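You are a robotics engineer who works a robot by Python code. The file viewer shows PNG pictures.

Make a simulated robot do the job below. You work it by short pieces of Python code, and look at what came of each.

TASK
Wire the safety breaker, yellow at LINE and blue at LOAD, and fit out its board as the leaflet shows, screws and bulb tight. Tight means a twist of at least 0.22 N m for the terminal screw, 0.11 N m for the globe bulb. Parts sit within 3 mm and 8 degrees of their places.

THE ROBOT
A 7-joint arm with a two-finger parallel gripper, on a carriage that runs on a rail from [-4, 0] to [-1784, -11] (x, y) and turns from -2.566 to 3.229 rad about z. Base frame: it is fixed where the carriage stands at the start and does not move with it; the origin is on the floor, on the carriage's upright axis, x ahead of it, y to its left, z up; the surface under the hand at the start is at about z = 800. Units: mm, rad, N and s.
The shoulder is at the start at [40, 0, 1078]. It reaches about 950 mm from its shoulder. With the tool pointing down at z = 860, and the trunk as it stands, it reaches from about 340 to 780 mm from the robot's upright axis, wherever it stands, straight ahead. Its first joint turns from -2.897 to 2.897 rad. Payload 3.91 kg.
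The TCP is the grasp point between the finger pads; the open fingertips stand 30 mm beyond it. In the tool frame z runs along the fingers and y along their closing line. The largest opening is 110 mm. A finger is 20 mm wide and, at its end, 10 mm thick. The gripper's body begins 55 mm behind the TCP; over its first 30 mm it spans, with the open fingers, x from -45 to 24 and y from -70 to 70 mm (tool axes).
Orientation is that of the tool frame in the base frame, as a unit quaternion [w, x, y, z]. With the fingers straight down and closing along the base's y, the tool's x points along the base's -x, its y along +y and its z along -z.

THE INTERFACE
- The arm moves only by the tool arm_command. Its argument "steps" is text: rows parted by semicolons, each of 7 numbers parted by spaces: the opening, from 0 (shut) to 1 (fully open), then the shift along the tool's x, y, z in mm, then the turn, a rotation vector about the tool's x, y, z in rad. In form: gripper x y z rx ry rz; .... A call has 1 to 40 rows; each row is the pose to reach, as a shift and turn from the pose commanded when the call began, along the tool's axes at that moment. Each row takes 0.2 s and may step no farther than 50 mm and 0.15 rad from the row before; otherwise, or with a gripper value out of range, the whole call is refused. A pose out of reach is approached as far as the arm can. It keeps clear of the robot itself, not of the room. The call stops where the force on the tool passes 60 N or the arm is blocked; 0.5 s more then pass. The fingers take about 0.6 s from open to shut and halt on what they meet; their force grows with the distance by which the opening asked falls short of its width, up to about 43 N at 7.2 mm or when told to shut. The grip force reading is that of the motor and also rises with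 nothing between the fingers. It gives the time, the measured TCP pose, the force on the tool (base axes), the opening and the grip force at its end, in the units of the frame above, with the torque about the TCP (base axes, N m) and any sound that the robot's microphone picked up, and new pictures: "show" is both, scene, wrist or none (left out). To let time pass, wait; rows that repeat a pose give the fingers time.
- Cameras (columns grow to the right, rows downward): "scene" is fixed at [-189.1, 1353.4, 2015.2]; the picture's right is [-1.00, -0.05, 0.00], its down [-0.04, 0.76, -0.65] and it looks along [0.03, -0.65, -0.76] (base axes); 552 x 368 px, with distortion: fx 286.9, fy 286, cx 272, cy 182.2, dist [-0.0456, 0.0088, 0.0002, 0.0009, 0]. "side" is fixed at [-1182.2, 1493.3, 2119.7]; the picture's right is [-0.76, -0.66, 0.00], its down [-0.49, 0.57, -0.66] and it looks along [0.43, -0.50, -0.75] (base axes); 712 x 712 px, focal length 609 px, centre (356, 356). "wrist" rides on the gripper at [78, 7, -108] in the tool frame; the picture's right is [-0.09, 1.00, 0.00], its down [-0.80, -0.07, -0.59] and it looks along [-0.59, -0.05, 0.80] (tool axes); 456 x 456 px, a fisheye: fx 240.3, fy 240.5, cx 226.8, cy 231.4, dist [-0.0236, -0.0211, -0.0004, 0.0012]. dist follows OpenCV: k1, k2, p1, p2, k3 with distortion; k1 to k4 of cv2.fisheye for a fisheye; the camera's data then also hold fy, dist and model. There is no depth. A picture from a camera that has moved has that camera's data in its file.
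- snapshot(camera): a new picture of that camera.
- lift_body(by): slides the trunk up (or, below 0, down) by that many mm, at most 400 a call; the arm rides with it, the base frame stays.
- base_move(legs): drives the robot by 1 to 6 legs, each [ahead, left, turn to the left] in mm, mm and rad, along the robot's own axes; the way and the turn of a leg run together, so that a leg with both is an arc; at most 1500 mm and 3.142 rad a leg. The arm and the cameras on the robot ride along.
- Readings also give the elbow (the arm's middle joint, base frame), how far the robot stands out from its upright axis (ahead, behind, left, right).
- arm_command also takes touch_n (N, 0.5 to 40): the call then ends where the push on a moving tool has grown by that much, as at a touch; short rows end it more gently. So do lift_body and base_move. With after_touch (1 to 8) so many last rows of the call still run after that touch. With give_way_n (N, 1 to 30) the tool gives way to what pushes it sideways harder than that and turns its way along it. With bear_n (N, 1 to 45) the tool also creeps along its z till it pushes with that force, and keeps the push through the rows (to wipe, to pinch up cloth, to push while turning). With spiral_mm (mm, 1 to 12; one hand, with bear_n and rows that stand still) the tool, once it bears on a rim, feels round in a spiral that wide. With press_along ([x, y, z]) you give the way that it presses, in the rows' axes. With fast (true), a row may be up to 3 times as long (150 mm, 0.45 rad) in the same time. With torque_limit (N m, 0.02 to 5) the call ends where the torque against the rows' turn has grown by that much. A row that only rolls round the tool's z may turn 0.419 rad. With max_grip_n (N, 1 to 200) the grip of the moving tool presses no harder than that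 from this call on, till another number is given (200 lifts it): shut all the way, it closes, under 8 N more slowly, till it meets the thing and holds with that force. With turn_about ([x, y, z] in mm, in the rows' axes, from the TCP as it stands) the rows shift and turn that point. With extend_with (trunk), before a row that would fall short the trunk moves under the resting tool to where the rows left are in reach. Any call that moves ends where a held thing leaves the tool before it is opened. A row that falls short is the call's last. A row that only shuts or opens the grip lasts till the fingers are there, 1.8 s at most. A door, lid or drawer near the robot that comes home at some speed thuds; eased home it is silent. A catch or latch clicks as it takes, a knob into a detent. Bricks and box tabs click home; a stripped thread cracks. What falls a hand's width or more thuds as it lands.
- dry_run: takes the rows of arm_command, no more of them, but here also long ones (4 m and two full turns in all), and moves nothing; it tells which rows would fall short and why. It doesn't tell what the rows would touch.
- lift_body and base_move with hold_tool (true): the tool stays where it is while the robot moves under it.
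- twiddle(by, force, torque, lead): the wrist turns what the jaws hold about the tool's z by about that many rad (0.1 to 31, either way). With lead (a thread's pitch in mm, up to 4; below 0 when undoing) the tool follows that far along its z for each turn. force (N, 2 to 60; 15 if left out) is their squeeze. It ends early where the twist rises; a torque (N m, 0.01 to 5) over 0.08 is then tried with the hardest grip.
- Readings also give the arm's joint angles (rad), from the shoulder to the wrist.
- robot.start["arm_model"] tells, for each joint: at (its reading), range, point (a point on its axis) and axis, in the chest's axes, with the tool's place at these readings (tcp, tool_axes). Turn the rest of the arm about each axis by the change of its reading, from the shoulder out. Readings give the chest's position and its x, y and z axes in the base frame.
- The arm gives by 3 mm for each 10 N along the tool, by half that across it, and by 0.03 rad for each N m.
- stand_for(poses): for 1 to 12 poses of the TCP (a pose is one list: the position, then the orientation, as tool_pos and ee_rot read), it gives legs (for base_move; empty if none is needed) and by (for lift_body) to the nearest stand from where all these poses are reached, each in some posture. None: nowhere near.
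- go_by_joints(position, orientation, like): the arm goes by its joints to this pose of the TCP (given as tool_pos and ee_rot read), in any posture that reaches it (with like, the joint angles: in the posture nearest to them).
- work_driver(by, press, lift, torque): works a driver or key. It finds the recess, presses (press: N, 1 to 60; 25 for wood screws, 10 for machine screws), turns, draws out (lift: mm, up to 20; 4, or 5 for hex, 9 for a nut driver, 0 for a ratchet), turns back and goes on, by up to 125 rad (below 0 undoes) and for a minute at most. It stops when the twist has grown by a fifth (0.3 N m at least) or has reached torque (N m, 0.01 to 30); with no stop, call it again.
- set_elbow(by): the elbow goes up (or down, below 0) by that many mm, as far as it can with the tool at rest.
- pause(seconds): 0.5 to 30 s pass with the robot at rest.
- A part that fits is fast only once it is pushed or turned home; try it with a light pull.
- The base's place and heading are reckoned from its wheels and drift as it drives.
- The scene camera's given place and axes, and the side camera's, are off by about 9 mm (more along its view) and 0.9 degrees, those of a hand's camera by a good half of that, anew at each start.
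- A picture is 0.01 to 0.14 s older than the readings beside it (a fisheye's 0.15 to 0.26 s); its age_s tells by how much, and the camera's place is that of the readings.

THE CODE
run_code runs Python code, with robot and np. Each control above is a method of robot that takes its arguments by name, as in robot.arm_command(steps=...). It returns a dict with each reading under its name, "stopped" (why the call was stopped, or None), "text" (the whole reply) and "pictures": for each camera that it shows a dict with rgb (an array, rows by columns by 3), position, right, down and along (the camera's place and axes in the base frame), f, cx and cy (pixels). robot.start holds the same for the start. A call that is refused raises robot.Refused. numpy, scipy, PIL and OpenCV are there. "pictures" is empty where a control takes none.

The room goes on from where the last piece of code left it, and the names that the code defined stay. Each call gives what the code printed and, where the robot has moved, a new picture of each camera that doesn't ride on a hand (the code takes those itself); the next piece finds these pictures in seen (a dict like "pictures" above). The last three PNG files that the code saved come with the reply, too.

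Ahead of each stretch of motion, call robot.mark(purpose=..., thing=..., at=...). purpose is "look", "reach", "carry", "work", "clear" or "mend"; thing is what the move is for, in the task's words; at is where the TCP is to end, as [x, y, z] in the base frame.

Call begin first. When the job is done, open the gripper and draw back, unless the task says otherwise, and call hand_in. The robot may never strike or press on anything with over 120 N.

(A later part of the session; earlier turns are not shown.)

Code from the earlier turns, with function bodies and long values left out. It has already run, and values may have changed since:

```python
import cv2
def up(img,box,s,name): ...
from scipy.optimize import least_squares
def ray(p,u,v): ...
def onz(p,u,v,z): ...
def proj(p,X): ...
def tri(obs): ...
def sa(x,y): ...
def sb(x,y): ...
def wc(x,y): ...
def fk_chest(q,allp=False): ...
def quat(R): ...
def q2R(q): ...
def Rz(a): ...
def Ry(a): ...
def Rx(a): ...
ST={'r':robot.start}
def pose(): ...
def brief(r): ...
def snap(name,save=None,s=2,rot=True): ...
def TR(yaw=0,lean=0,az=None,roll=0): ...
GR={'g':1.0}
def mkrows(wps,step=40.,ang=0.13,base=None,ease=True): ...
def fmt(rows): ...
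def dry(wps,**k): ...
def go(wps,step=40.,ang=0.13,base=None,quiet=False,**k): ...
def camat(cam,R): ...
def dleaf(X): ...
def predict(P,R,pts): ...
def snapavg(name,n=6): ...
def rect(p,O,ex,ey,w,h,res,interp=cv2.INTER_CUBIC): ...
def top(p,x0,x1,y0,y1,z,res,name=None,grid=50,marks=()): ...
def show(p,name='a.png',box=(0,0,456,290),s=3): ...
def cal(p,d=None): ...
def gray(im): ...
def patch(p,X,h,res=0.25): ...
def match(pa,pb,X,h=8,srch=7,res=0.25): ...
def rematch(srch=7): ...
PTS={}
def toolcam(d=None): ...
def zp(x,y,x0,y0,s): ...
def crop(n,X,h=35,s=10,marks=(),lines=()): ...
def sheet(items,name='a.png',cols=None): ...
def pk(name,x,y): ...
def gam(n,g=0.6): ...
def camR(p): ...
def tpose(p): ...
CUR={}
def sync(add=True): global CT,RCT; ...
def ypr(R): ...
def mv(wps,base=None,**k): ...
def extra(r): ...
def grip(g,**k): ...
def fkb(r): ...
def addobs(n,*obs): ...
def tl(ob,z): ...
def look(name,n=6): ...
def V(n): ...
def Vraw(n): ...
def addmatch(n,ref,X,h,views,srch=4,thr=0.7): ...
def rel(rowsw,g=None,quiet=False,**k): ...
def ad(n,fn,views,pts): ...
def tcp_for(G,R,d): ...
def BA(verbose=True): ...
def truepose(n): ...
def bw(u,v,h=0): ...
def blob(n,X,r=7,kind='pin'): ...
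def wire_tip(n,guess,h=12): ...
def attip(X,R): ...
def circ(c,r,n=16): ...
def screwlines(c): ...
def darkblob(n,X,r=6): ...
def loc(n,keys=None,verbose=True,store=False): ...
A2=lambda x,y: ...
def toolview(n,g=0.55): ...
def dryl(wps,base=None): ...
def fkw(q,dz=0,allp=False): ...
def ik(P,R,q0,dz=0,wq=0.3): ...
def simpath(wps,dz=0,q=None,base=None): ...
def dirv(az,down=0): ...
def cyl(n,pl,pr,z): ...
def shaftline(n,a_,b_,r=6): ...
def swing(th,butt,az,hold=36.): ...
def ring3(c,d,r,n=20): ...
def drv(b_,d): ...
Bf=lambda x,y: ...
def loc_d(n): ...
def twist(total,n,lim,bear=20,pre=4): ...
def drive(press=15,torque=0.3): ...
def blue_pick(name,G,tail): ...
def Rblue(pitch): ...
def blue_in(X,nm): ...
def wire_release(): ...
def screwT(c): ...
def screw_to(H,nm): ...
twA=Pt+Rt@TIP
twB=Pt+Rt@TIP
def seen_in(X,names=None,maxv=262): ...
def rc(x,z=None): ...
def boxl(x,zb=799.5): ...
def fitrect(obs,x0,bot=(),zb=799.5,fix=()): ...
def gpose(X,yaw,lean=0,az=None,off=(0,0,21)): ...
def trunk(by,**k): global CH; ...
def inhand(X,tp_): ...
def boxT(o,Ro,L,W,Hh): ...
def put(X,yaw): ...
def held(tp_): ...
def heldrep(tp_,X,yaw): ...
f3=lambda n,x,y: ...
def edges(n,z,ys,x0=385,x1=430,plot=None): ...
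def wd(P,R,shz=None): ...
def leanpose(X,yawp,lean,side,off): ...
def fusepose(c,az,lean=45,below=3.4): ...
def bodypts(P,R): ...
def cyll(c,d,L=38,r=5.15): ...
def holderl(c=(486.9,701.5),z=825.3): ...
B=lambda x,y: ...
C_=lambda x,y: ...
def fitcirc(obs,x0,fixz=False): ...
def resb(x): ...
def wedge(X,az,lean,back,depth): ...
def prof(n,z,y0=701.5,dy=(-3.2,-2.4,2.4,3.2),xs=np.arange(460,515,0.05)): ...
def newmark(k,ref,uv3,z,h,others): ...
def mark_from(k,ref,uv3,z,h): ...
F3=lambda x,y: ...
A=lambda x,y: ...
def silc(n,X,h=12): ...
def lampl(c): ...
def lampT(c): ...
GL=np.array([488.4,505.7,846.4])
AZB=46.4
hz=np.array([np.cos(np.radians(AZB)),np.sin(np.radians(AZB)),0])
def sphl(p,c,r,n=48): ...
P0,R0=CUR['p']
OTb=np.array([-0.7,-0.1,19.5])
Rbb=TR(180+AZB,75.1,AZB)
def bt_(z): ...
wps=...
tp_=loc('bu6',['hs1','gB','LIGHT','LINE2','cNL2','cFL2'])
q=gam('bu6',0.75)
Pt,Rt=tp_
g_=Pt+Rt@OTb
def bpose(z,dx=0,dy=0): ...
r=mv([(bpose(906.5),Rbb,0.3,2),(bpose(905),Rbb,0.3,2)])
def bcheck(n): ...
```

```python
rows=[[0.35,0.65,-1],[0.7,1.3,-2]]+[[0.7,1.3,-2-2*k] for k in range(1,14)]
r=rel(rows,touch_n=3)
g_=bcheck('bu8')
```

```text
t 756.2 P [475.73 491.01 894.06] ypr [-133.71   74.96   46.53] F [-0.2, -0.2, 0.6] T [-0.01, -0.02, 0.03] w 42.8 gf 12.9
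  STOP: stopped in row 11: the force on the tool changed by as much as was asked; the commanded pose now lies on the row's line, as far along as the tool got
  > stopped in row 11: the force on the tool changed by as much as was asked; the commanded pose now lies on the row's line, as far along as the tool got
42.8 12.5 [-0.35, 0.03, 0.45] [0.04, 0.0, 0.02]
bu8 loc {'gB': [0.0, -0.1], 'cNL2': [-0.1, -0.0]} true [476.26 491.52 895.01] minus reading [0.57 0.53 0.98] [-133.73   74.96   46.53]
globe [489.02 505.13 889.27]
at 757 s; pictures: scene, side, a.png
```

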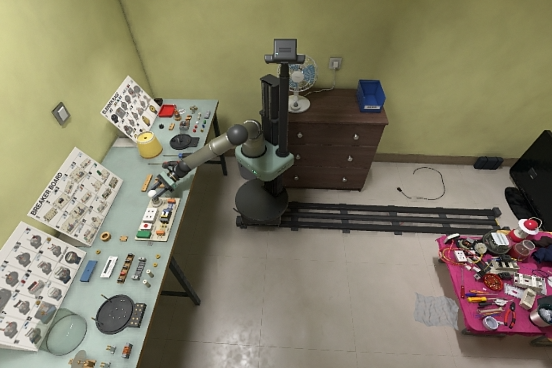

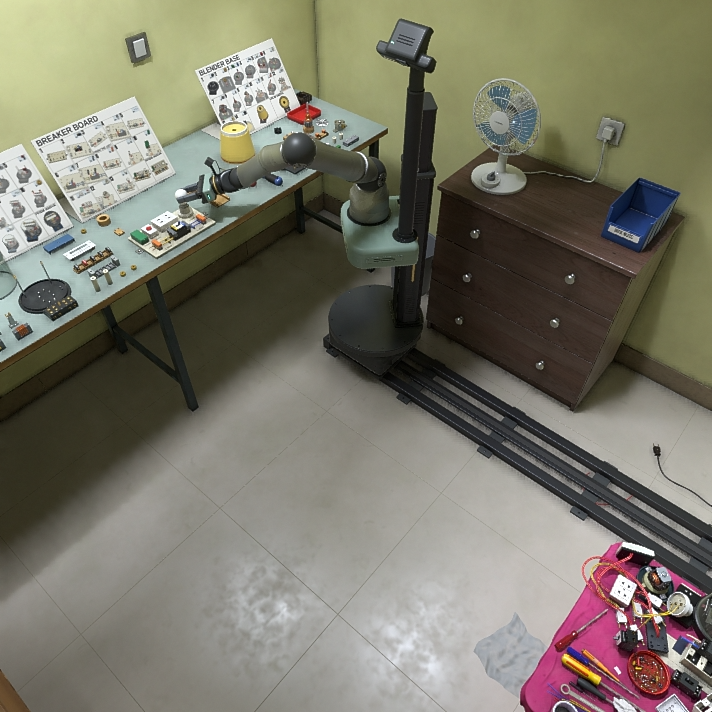

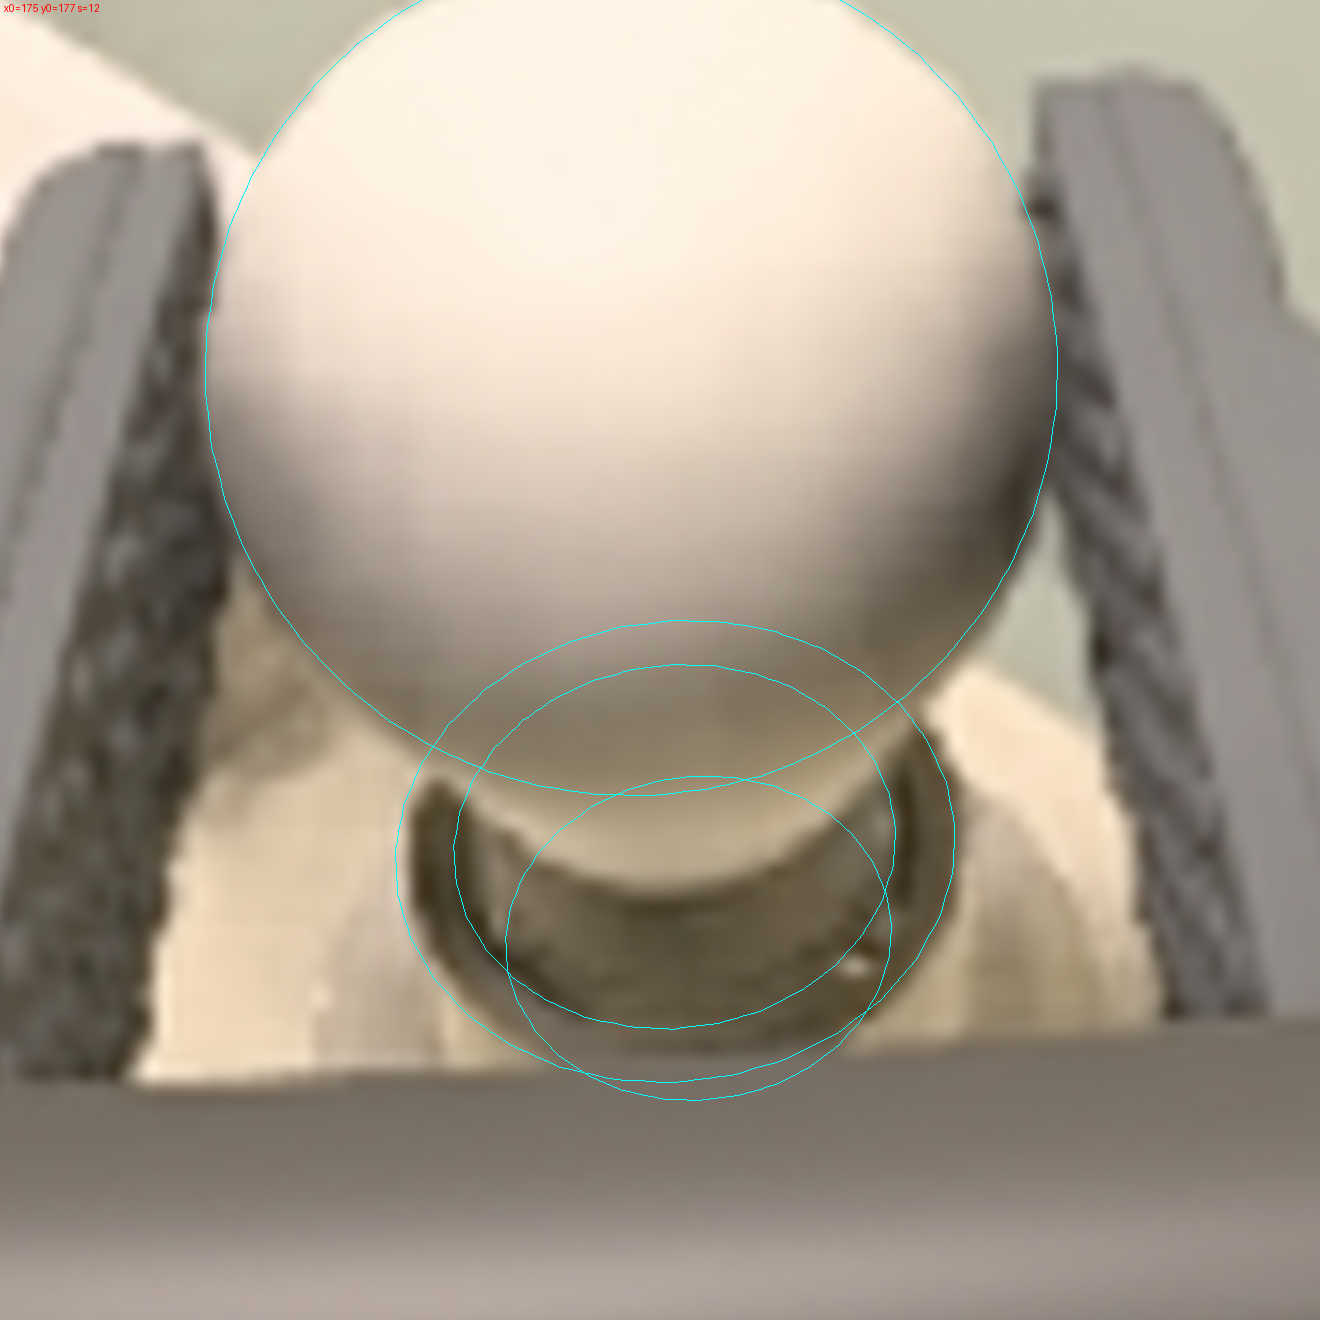

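```python
robot.mark(purpose='clear',thing='globe bulb',at=CUR['p'][0].tolist())
r=grip(0.56)
snapavg('bu9');tp_=loc('bu9',['gB','LIGHT','LINE2','cNL2','cFL2'])
q=gam('bu9',0.75);Pt,Rt=tp_;g_=Pt+Rt@OTb;print('globe',g_)
sheet([(q,g_-[0,0,15],dict(h=58,s=12,lines=[sphl(q,g_,22.3),circ(GL,18,32),circ(GL,14.2,32)],marks=[PTS['hs1']])),],'a.png')
```

```text
t 757.2 P [476.89 491.72 895.02] ypr [-133.98   75.01   46.26] F [0.5, -0.3, 0.9] T [0.03, -0.01, -0.03] w 62.0 gf 0.1
  > mean force: [-0.16, 0.16, 0.18]
bu9 loc {'gB': [0.1, 0.1], 'cNL2': [-0.2, -0.0]} true [476.53 491.72 894.99] minus reading [-0.36 -0.   -0.03] [-133.98   75.     46.27]
globe [489.35 505.27 889.27]
at 757 s; pictures: scene, side, a.png
```

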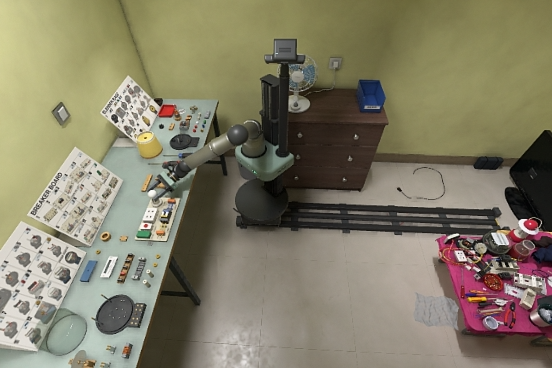

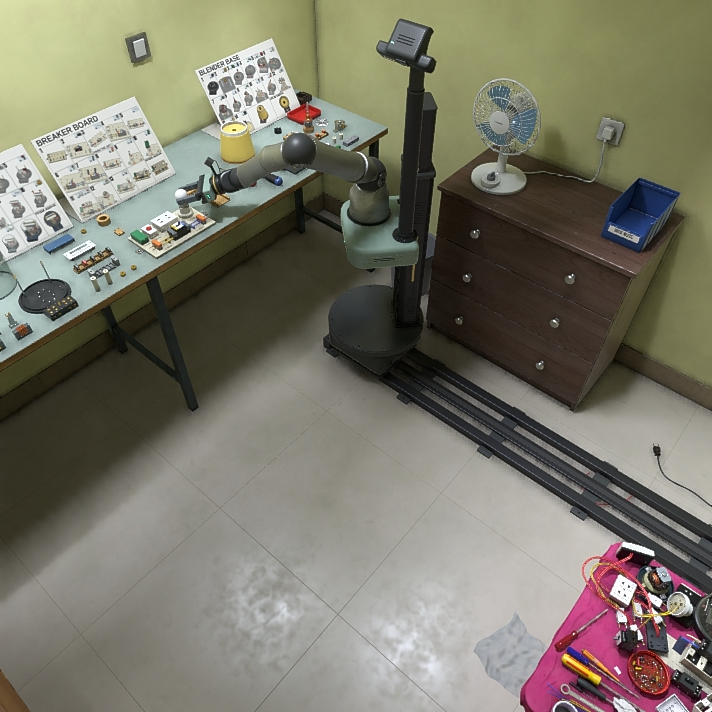

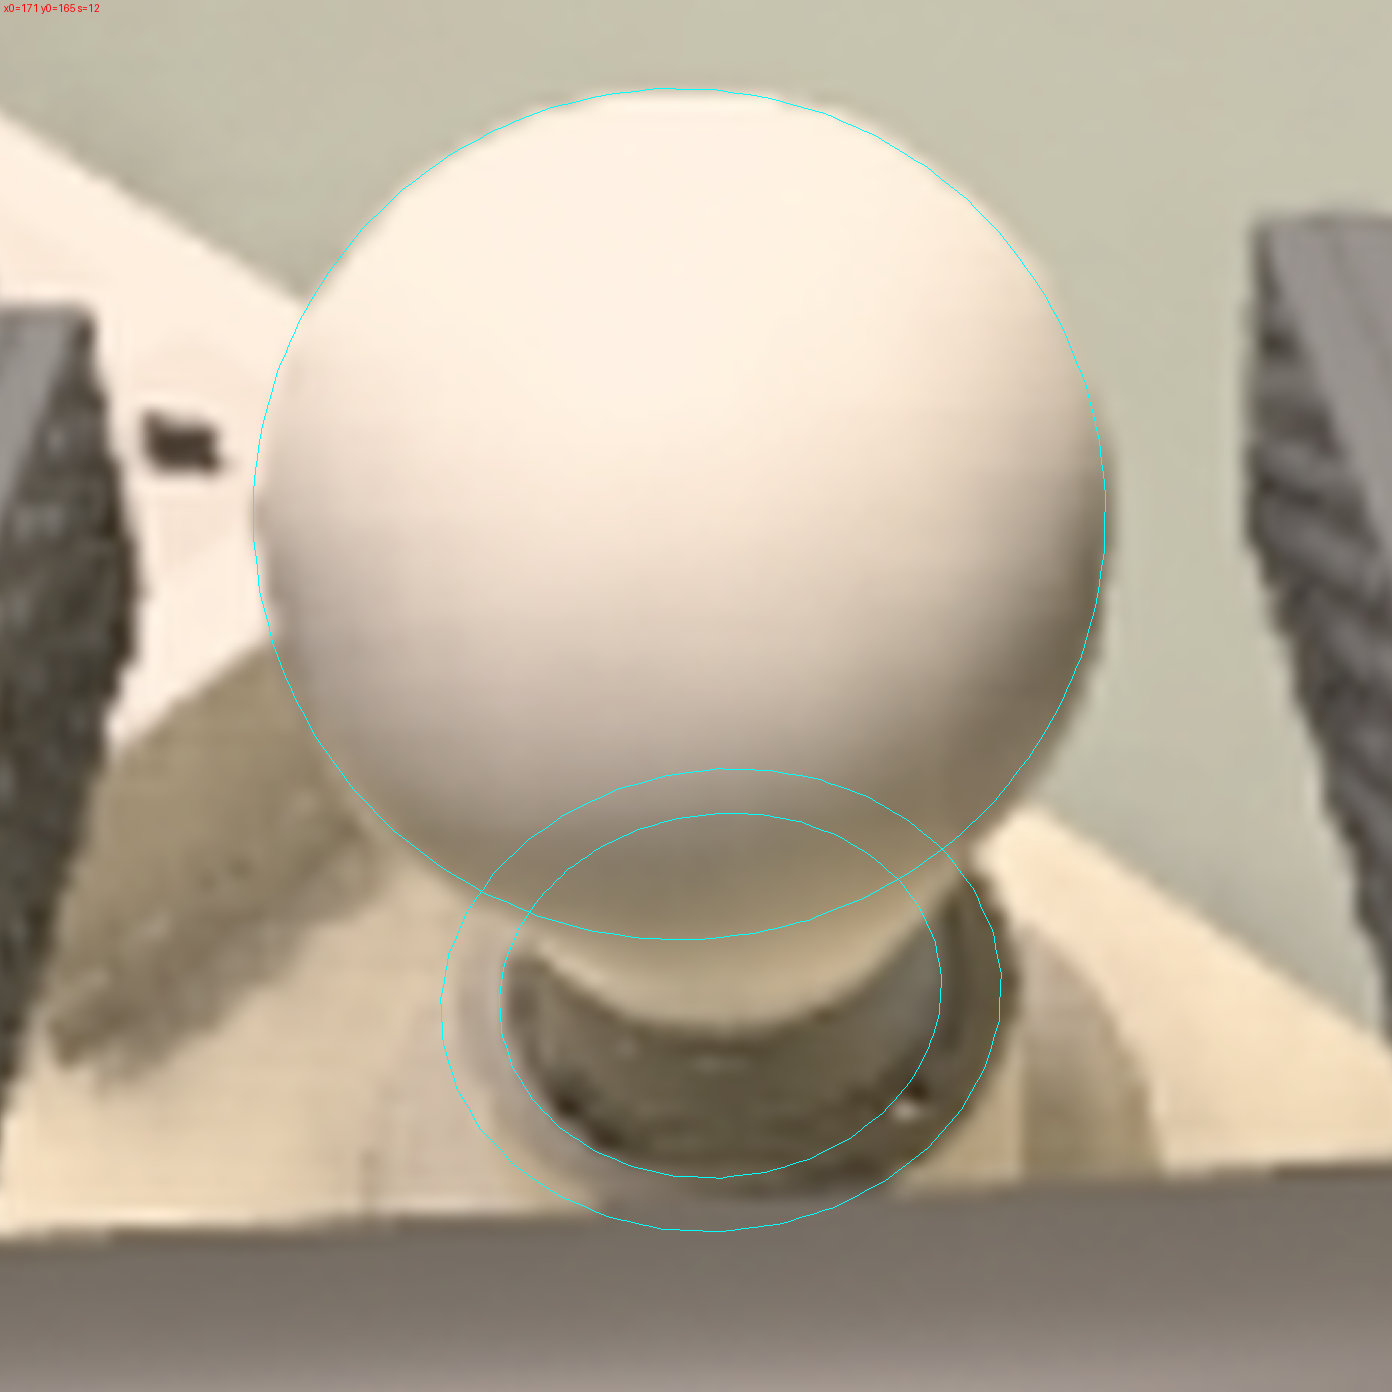

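```python
GC_=np.array([488.5,505.7,889.0])
wps=[]
for ln,d,g,st in [(66,21,0.66,30),(52,22,0.68,30),(38,22,0.68,30),(24,21,0.68,30),(10,18,0.64,30),(3,15.5,0.58,30),(0,14.5,0.55,30)]:
    R=TR(180+AZB,ln,AZB);wps.append((GC_-d*R[:,2],R,g,st))
robot.mark(purpose='reach',thing='globe bulb',at=wps[-1][0].tolist())
dryl(wps)
r=mv(wps,ang=0.1);print(r['joint angles'],r["joints allow a turn about the tool's z of"])
look('bu10');tp_=loc('bu10',['hs0','hs1','hs2','hs3','cFR','h1','h2','h3','LAMP','LOAD'])
q=gam('bu10',0.75);Pt,Rt=tp_;print('globe in tool',Rt.T@(GC_-Pt))
sheet([(q,GC_-[0,0,15],dict(h=65,s=10,lines=[sphl(q,GC_,22.3),circ(GL,18,32),circ(GL-[0,0,22.2],28,32)])),],'a.png')
```

```text
7 rows: every row is in reach
t 761.2 P [487.25 506.58 903.08] err [-1.25  0.88 -0.42] rot err [-1.83  3.36  1.86] ypr [-133.49    0.22 -151.36] F [0.0, -0.6, -0.6] T [0.0, -0.04, 0.03] w 60.2 gf 0.1
[-0.367, 0.998, -0.942, 1.011, -2.386, -1.445, -0.367] [3.491, -2.793]
bu10 loc {'hs0': [0.0, -0.1], 'hs1': [-0.0, 0.0], 'hs2': [-0.0, -0.1], 'hs3': [0.0, -0.0], 'cFR': [-0.0, -0.6], 'h1': [0.0, 0.7], 'h2': [0.1, 0.3], 'h3': [-0.3, 0.1]} true [487.2  506.48 903.4 ] minus reading [-0.01 -0.32  0.3 ] [-133.59    0.16 -146.27]
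globe in tool [ 0.37  1.49 14.39]
at 762 s; pictures: scene, side, a.png
```

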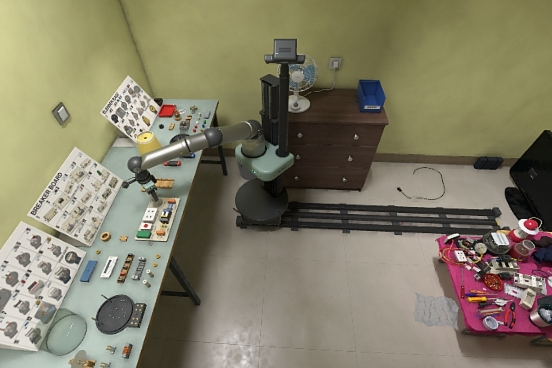

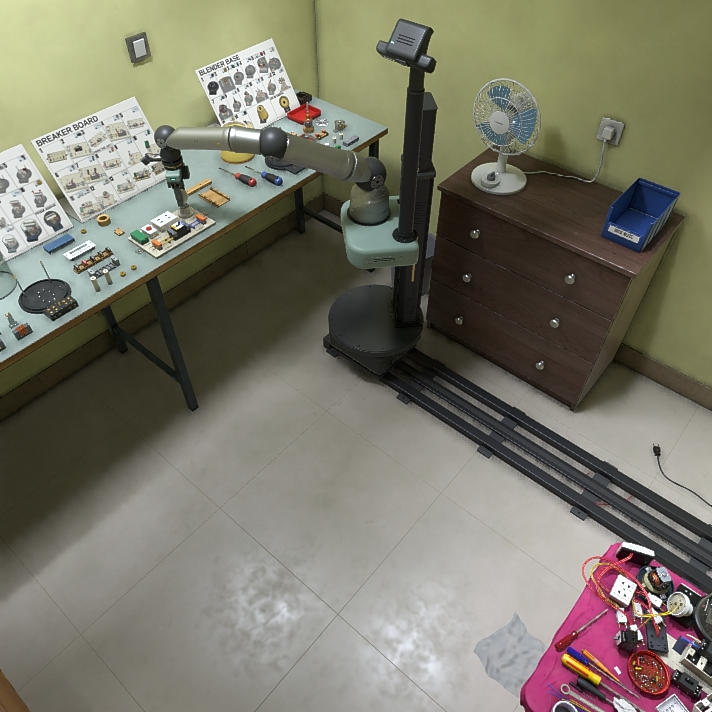

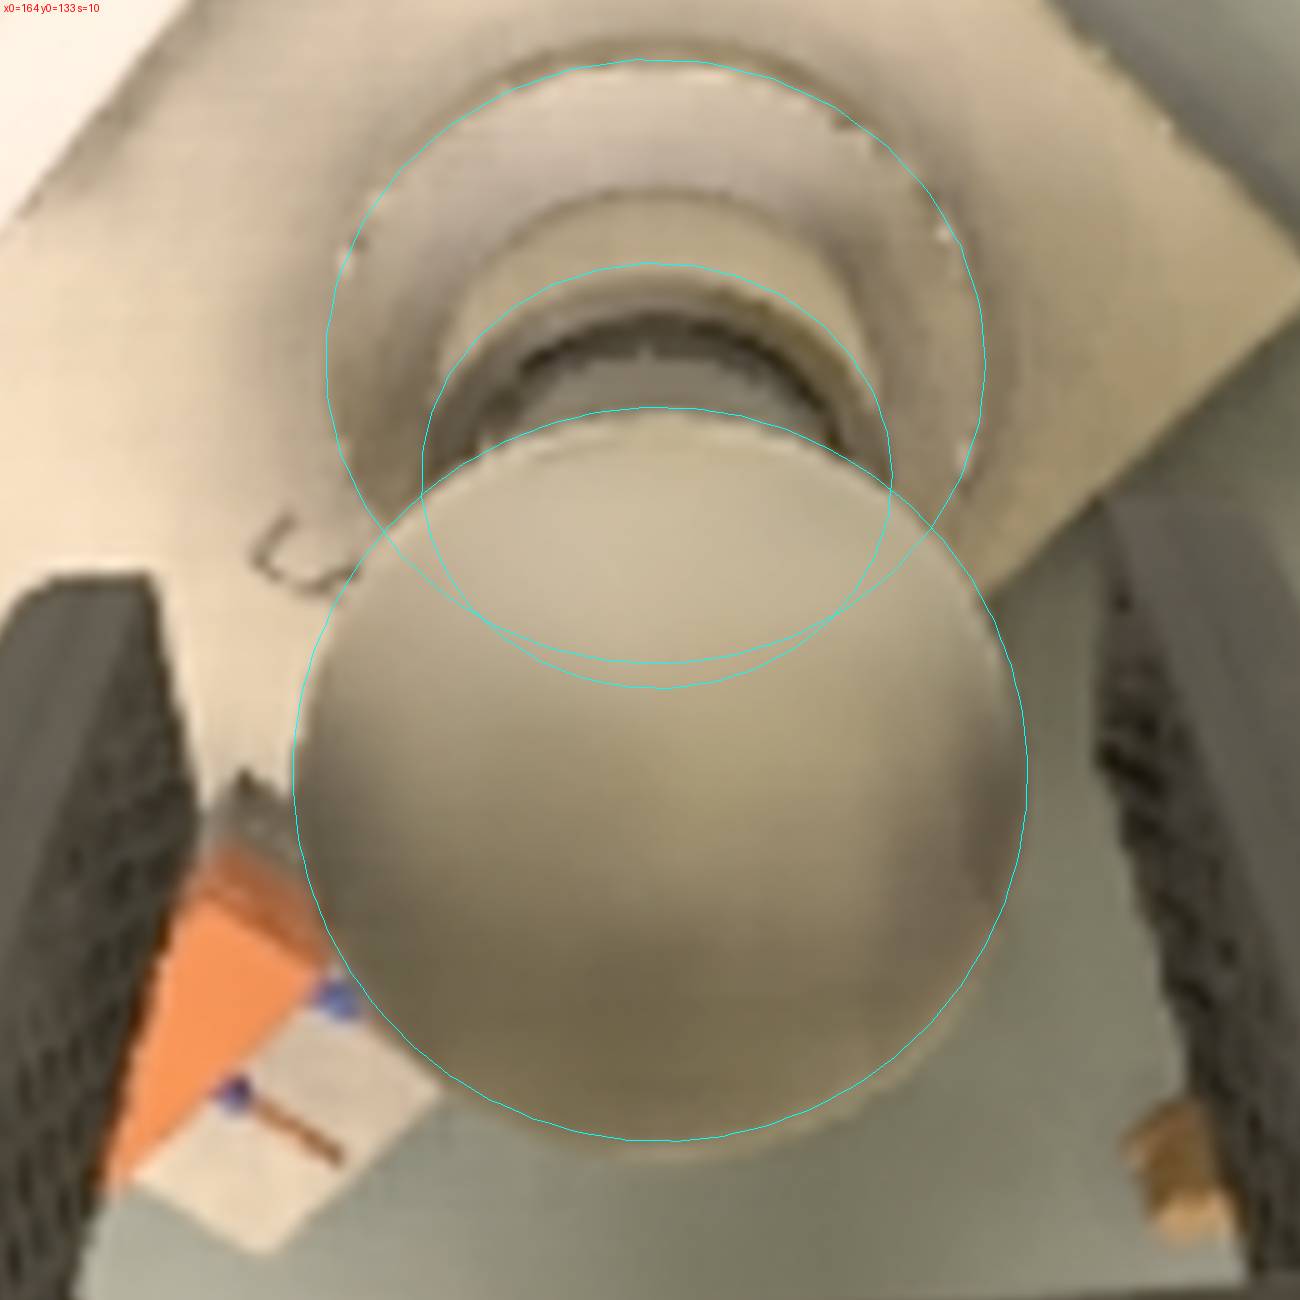

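```python
P,R=CUR['p']
robot.mark(purpose='work',thing='globe bulb',at=[488.3,505.5,895.])
r=mv([(np.array([488.1,505.4,903.2]),TR(180+AZB,0,AZB),0.48,5)])
r=robot.twiddle(by=6.3,force=10,lead=3.6);ST['r']=r;GR['g']=r['gripper_width']/110;print(r['text'])
sync();snapavg('bu11');tp_=loc('bu11',['hs0','hs1','hs2','hs3','cFR','h1','h2','h3','LAMP','LOAD','gB','LIGHT','cNR'])
q=gam('bu11',0.75);Pt,Rt=tp_;print('globe in tool',Rt.T@(GC_-Pt))
sheet([(q,GC_-[0,0,15],dict(h=65,s=10,lines=[sphl(q,GC_,22.3),sphl(q,GC_-[0,0,3.6],22.3),circ(GL,18,32),circ(GL-[0,0,22.2],28,32)])),],'a.png')
```

```text
t 762.5 P [489.62 504.8  903.26] err [ 1.52 -0.6   0.06] rot err [ 0.87 -4.93  3.18] ypr [-133.42    0.29   10.13] F [0.1, -0.1, 0.4] T [-0.03, 0.0, 0.0] w 54.4 gf 0.0
clock: 781.0
tool_pos: [489.1, 505.6, 900.2]
ee_rot: [0.001, -0.392, 0.92, 0.001]
wrist_force: [-0.6, -0.8, 1.5]
mean force: [0.07, -0.21, -0.11]
torque: [-0.02, -0.02, -0.02]
gripper_width: 64.8
finger_force: 0.0
joint angles: [-0.457, 1.171, -1.339, 1.023, -2.026, -1.592, 2.653]
elbow: [152.4, 359.0, 1082.0]
trunk travel left (down, up): [-385.0, 205.0]
robot x, y, heading: [3.6, 1.1, 0.837]
stands out: [755.0, 1427.0, 1555.0, 232.0]
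chest position: [-0.5, 0.2, 941.5]
chest axes: [[0.6675, 0.7446, 0.0], [-0.7446, 0.6675, 0.0], [0.0, 0.0, 1.0]]
fingers rolled: 6.283
strokes: 3
bu11 loc {'hs0': [0.3, -0.1], 'hs2': [0.2, -0.4], 'hs3': [-3.3, 1.1], 'cFR': [0.2, 0.4], 'h1': [-0.1, -0.0], 'h2': [-0.1, 0.0], 'h3': [0.0, -0.1], 'LOAD': [0.0, -0.0], 'cNR': [-0.1, -0.2]} true [488.21 505.98 899.97] minus reading [-0.38 -0.49  1.13] [46.14  0.13 73.92]
globe in tool [ 0.02 -0.41 10.97]
at 781 s; pictures: scene, side, a.png
```

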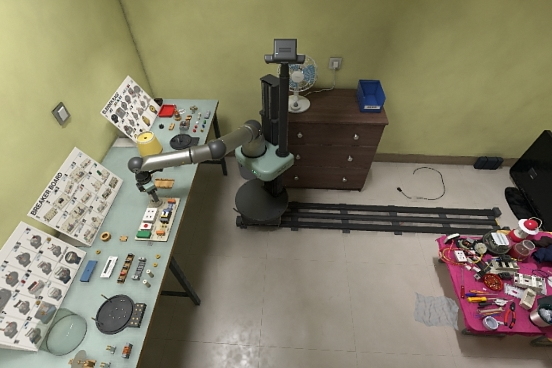

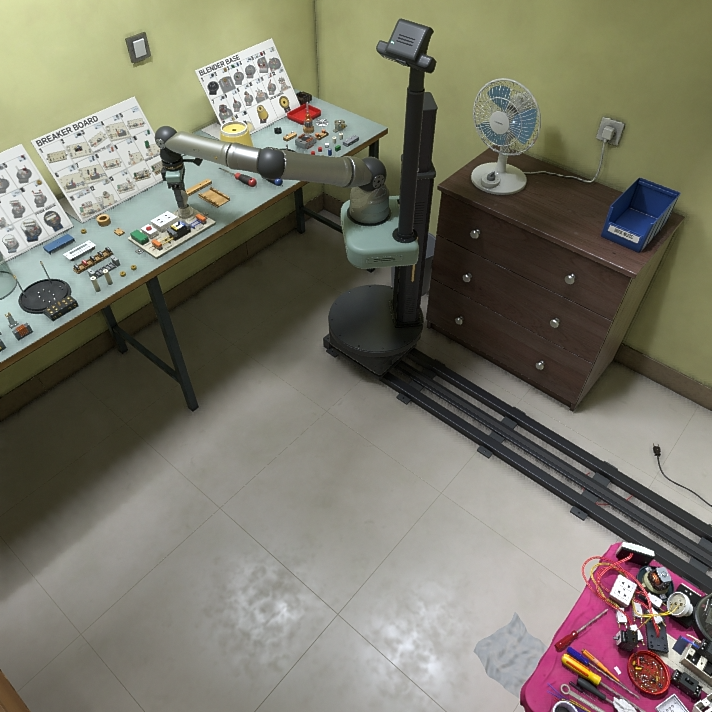

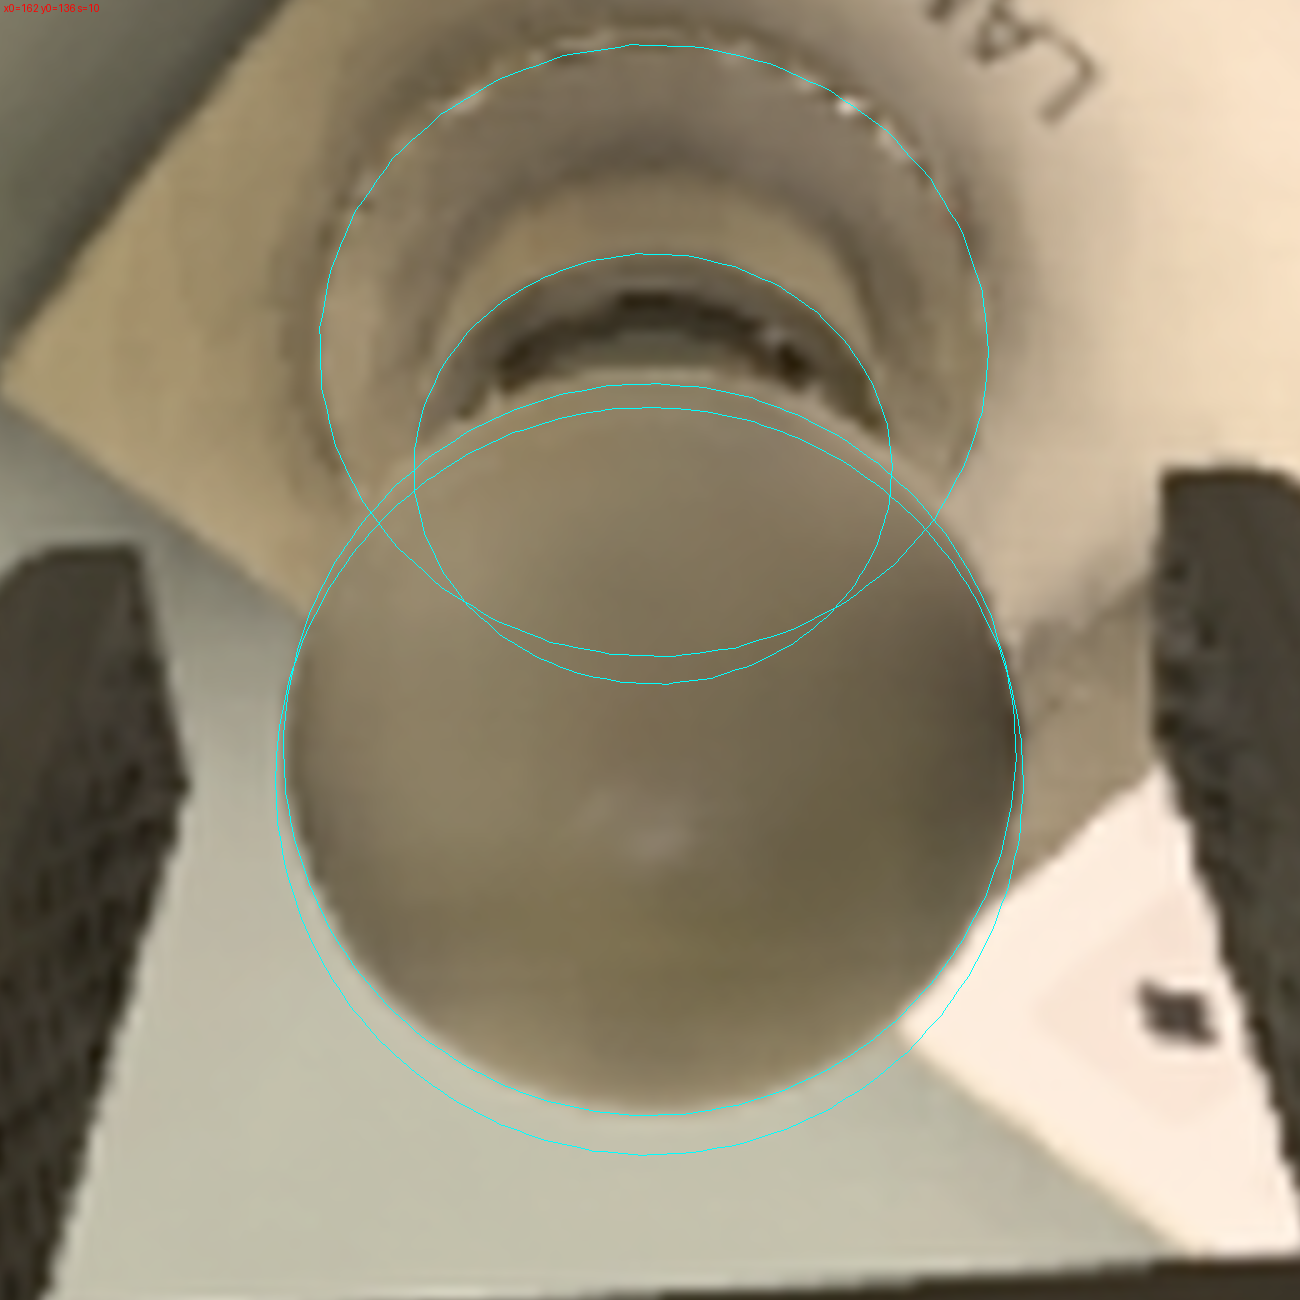

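```python
r=robot.twiddle(by=14,force=10,lead=3.6,torque=0.07);ST['r']=r;GR['g']=r['gripper_width']/110;print(r['text'])
sync();snapavg('bu12');tp_=loc('bu12',['hs0','hs1','hs2','cFR','h1','h2','h3','LAMP','LOAD','gB','LIGHT','cNR'])
q=gam('bu12',0.75);Pt,Rt=tp_;print('globe in tool',Rt.T@(GC_-Pt))
sheet([(q,GC_-[0,0,15],dict(h=65,s=10,lines=[sphl(q,GC_-[0,0,7.2],22.3),sphl(q,GC_-[0,0,10.8],22.3),circ(GL,18,32),circ(GL-[0,0,22.2],28,32)])),],'a.png')
```

```text
clock: 841.9
tool_pos: [487.8, 505.4, 893.9]
ee_rot: [-0.011, 0.951, -0.31, 0.003]
wrist_force: [-0.3, 1.1, -0.1]
mean force: [-0.09, -0.08, 0.1]
torque: [0.02, -0.01, 0.02]
gripper_width: 64.8
finger_force: 0.0
joint angles: [-0.435, 1.073, -1.133, 1.056, -2.204, -1.463, 0.99]
elbow: [159.1, 346.9, 1108.5]
trunk travel left (down, up): [-385.0, 205.0]
robot x, y, heading: [3.6, 1.1, 0.837]
stands out: [759.0, 1427.0, 1555.0, 232.0]
chest position: [-0.5, 0.2, 941.5]
chest axes: [[0.6675, 0.7446, 0.0], [-0.7446, 0.6675, 0.0], [0.0, 0.0, 1.0]]
fingers rolled: 13.998
strokes: 6
bu12 loc {'cFR': [-0.1, -0.0], 'cNR': [0.1, 0.1]} true [488.62 506.43 893.09] minus reading [1.15 1.44 0.39] [143.97   1.17  55.77]
globe in tool [0.33 0.74 4.08]
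at 842 s; pictures: scene, side, a.png
```

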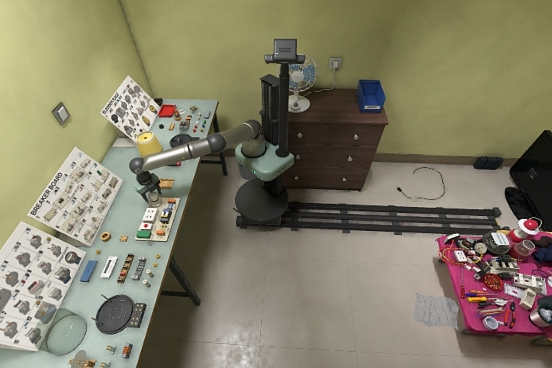

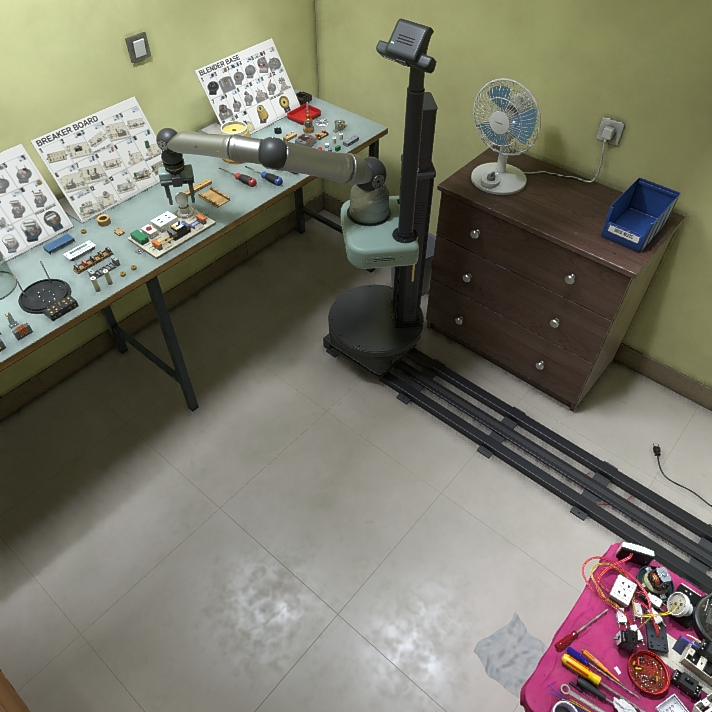

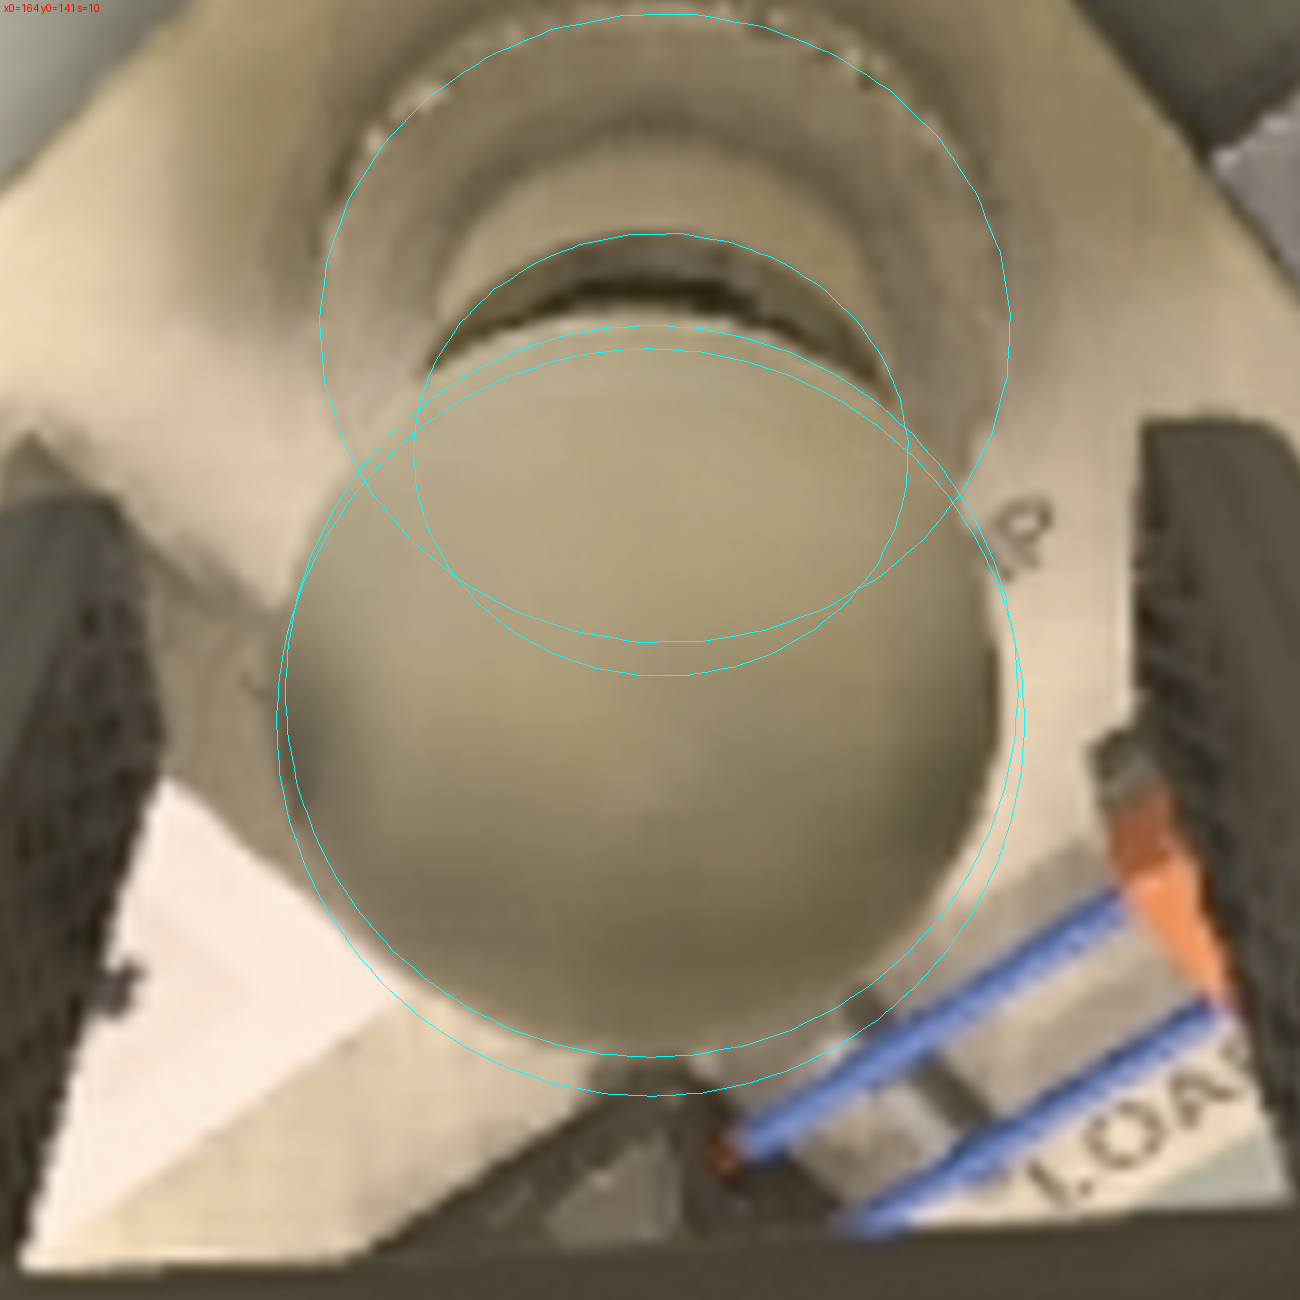

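```python
print(str(twA)[:600]); print(str(twB)[:600])
# globe height from the silhouette in the three views
def globe_fit(n,c0):
    p=V(n);im=cv2.GaussianBlur(p['rgb'].astype(np.float32),(0,0),0.6);c=np.array(c0,float)
    for it in range(3):
        cc=proj(p,c);ob=[]
        for X in sphl(p,c,22.3,72)[:-1]:
            u=proj(p,X);d=(u-cc)/np.linalg.norm(u-cc)
            if d[1]<-0.45 or u[1]>262:continue
            ts=np.arange(-3,3.01,0.25);pts=u+ts[:,None]*d
            v=cv2.remap(im,pts[:,0][None].astype(np.float32),pts[:,1][None].astype(np.float32),cv2.INTER_CUBIC)[0]
            g=np.linalg.norm(np.gradient(v,axis=0),axis=1);k=g.argmax()
            if 1<k<len(ts)-2 and g[k]>3:ob.append(pts[k])
        rs=np.array([ray(p,*u)[1] if isinstance(ray(p,*u),tuple) else ray(p,*u) for u in ob]);o=np.array(p['position'])
        f=lambda x:np.linalg.norm(np.cross(x-o,rs/np.linalg.norm(rs,axis=1)[:,None]),axis=1)-22.3
        c=least_squares(f,c,loss='soft_l1',f_scale=0.2).x
    return c,len(ob),np.std(f(c))
for n,z in [('bu10',889),('bu11',885.4),('bu12',878)]:
    c,k,s=globe_fit(n,[488.4,505.7,z]);Pt,Rt=truepose(n);print(n,c,k,s,'tool',Rt.T@(c-Pt))
```

```text
[415.79 564.69 836.7 ]
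[398.75 565.22 836.64]
bu10 [487.39 504.9  888.15] 42 0.48537464138709246 tool [-0.96  1.24 15.25]
bu11 [487.95 505.48 885.46] 46 0.24210753151470976 tool [ 0.57 -0.17 14.51]
bu12 [489.86 505.99 878.97] 43 0.5406552750242415 tool [ 1.27 -0.09 14.13]
at 842 s; pictures: none, as the robot has not moved
```

```python
P,R=CUR['p'];yw_=ypr(R)[0]
robot.mark(purpose='work',thing='globe bulb',at=[488.3,505.6,893.])
r=mv([(np.array([488.5,505.9,893.0]),TR(yw_,0.3,55),0.47,5),(np.array([488.5,505.9,893.0]),TR(yw_,0.3,55),0.3,5)],max_grip_n=15)
r=grip(0.3)
def btw(total,n,lim,pre=1):
    rows=[[0.3,0,0,0,0,0,0]]*pre+[[0.3,0,0,total*(i+1)/n*3.2/6.283,0,0,total*(i+1)/n] for i in range(n)]
    y0=ypr(sync(False)[1])[0]
    r=robot.arm_command(steps=fmt(rows),torque_limit=lim);ST['r']=r;P,R=sync()
    print('t',r['clock'],'P',P,'rolled %.3f'%np.radians((y0-ypr(R)[0]+180)%360-180),'F',r['wrist_force'],'T',r['torque'],'w',r['gripper_width'],r['finger_force'],'j7',r['joint angles'][6]);extra(r);return r
r=btw(1.9,24,0.09)
```

```text
t 843.9 P [486.54 505.71 892.79] err [-1.96 -0.19 -0.21] rot err [-1.01  3.35 -4.7 ] ypr [143.7    0.19  95.77] F [1.0, -0.2, 0.3] T [-0.01, 0.01, 0.0] w 42.9 gf 12.1
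t 844.2 P [486.55 505.71 892.79] ypr [143.7    0.19  95.87] F [-0.2, -1.0, 0.0] T [0.01, -0.01, 0.03] w 42.9 gf 11.6
  > mean force: [0.22, 0.32, 0.19]
t 850.3 P [488.47 504.58 892.06] rolled 1.896 F [0.6, -0.4, 0.1] T [-0.07, -0.04, 0.03] w 43.0 12.8 j7 2.836
at 850 s; pictures: scene, side
```

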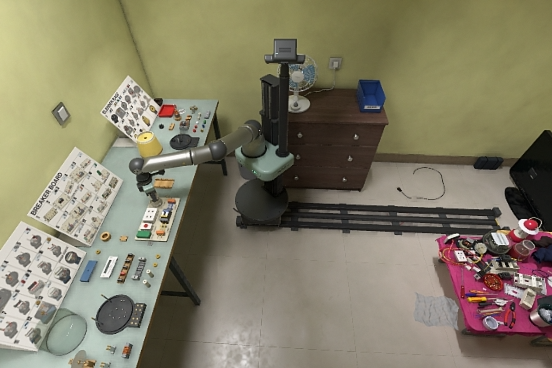

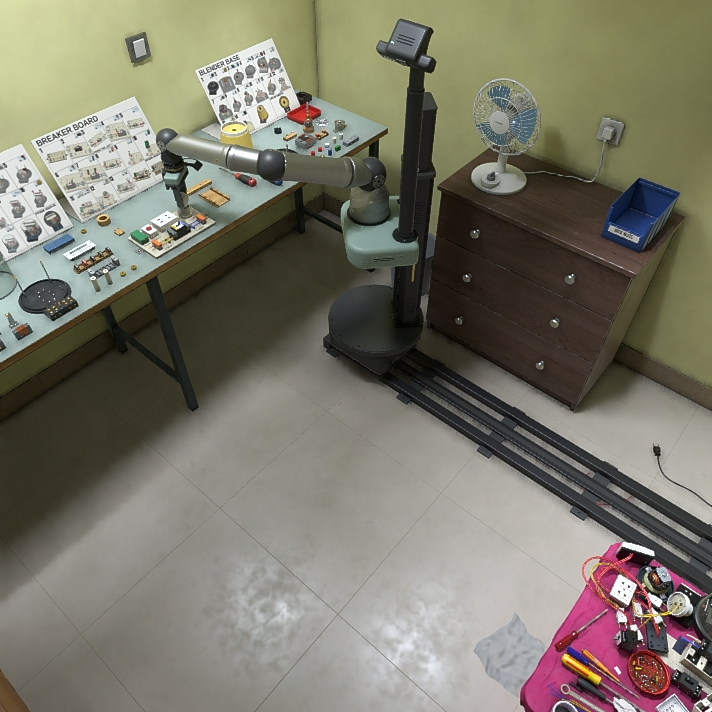

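```python
snapavg('bu13');tp_=loc('bu13',['hs0','hs1','hs2','cFR','h1','h2','h3','LAMP','LOAD','gB','LIGHT','cNR'])
c,k,s=globe_fit('bu13',[488.4,505.7,878]);print(c,k,s,tp_[1].T@(c-tp_[0]))
q=gam('bu13',0.75)
sheet([(q,GC_-[0,0,22],dict(h=65,s=10,lines=[sphl(q,c,22.3),circ(GL,18,32),circ(GL-[0,0,22.2],28,32)])),],'a.png')
```

```text
bu13 loc {'hs0': [-0.0, 0.0], 'hs1': [0.0, -0.3], 'cFR': [0.6, 0.6], 'h1': [0.0, 0.0], 'h2': [-0.1, 0.0], 'h3': [0.4, 0.1], 'LOAD': [0.1, -0.0], 'cNR': [-0.4, -0.5]} true [487.78 505.97 892.04] minus reading [-0.69  1.39 -0.02] [ 35.95   0.58 -15.4 ]
[486.95 505.1  878.12] 39 0.17135721267141568 [ 1.27 -0.11 13.91]
at 850 s; pictures: a.png
```

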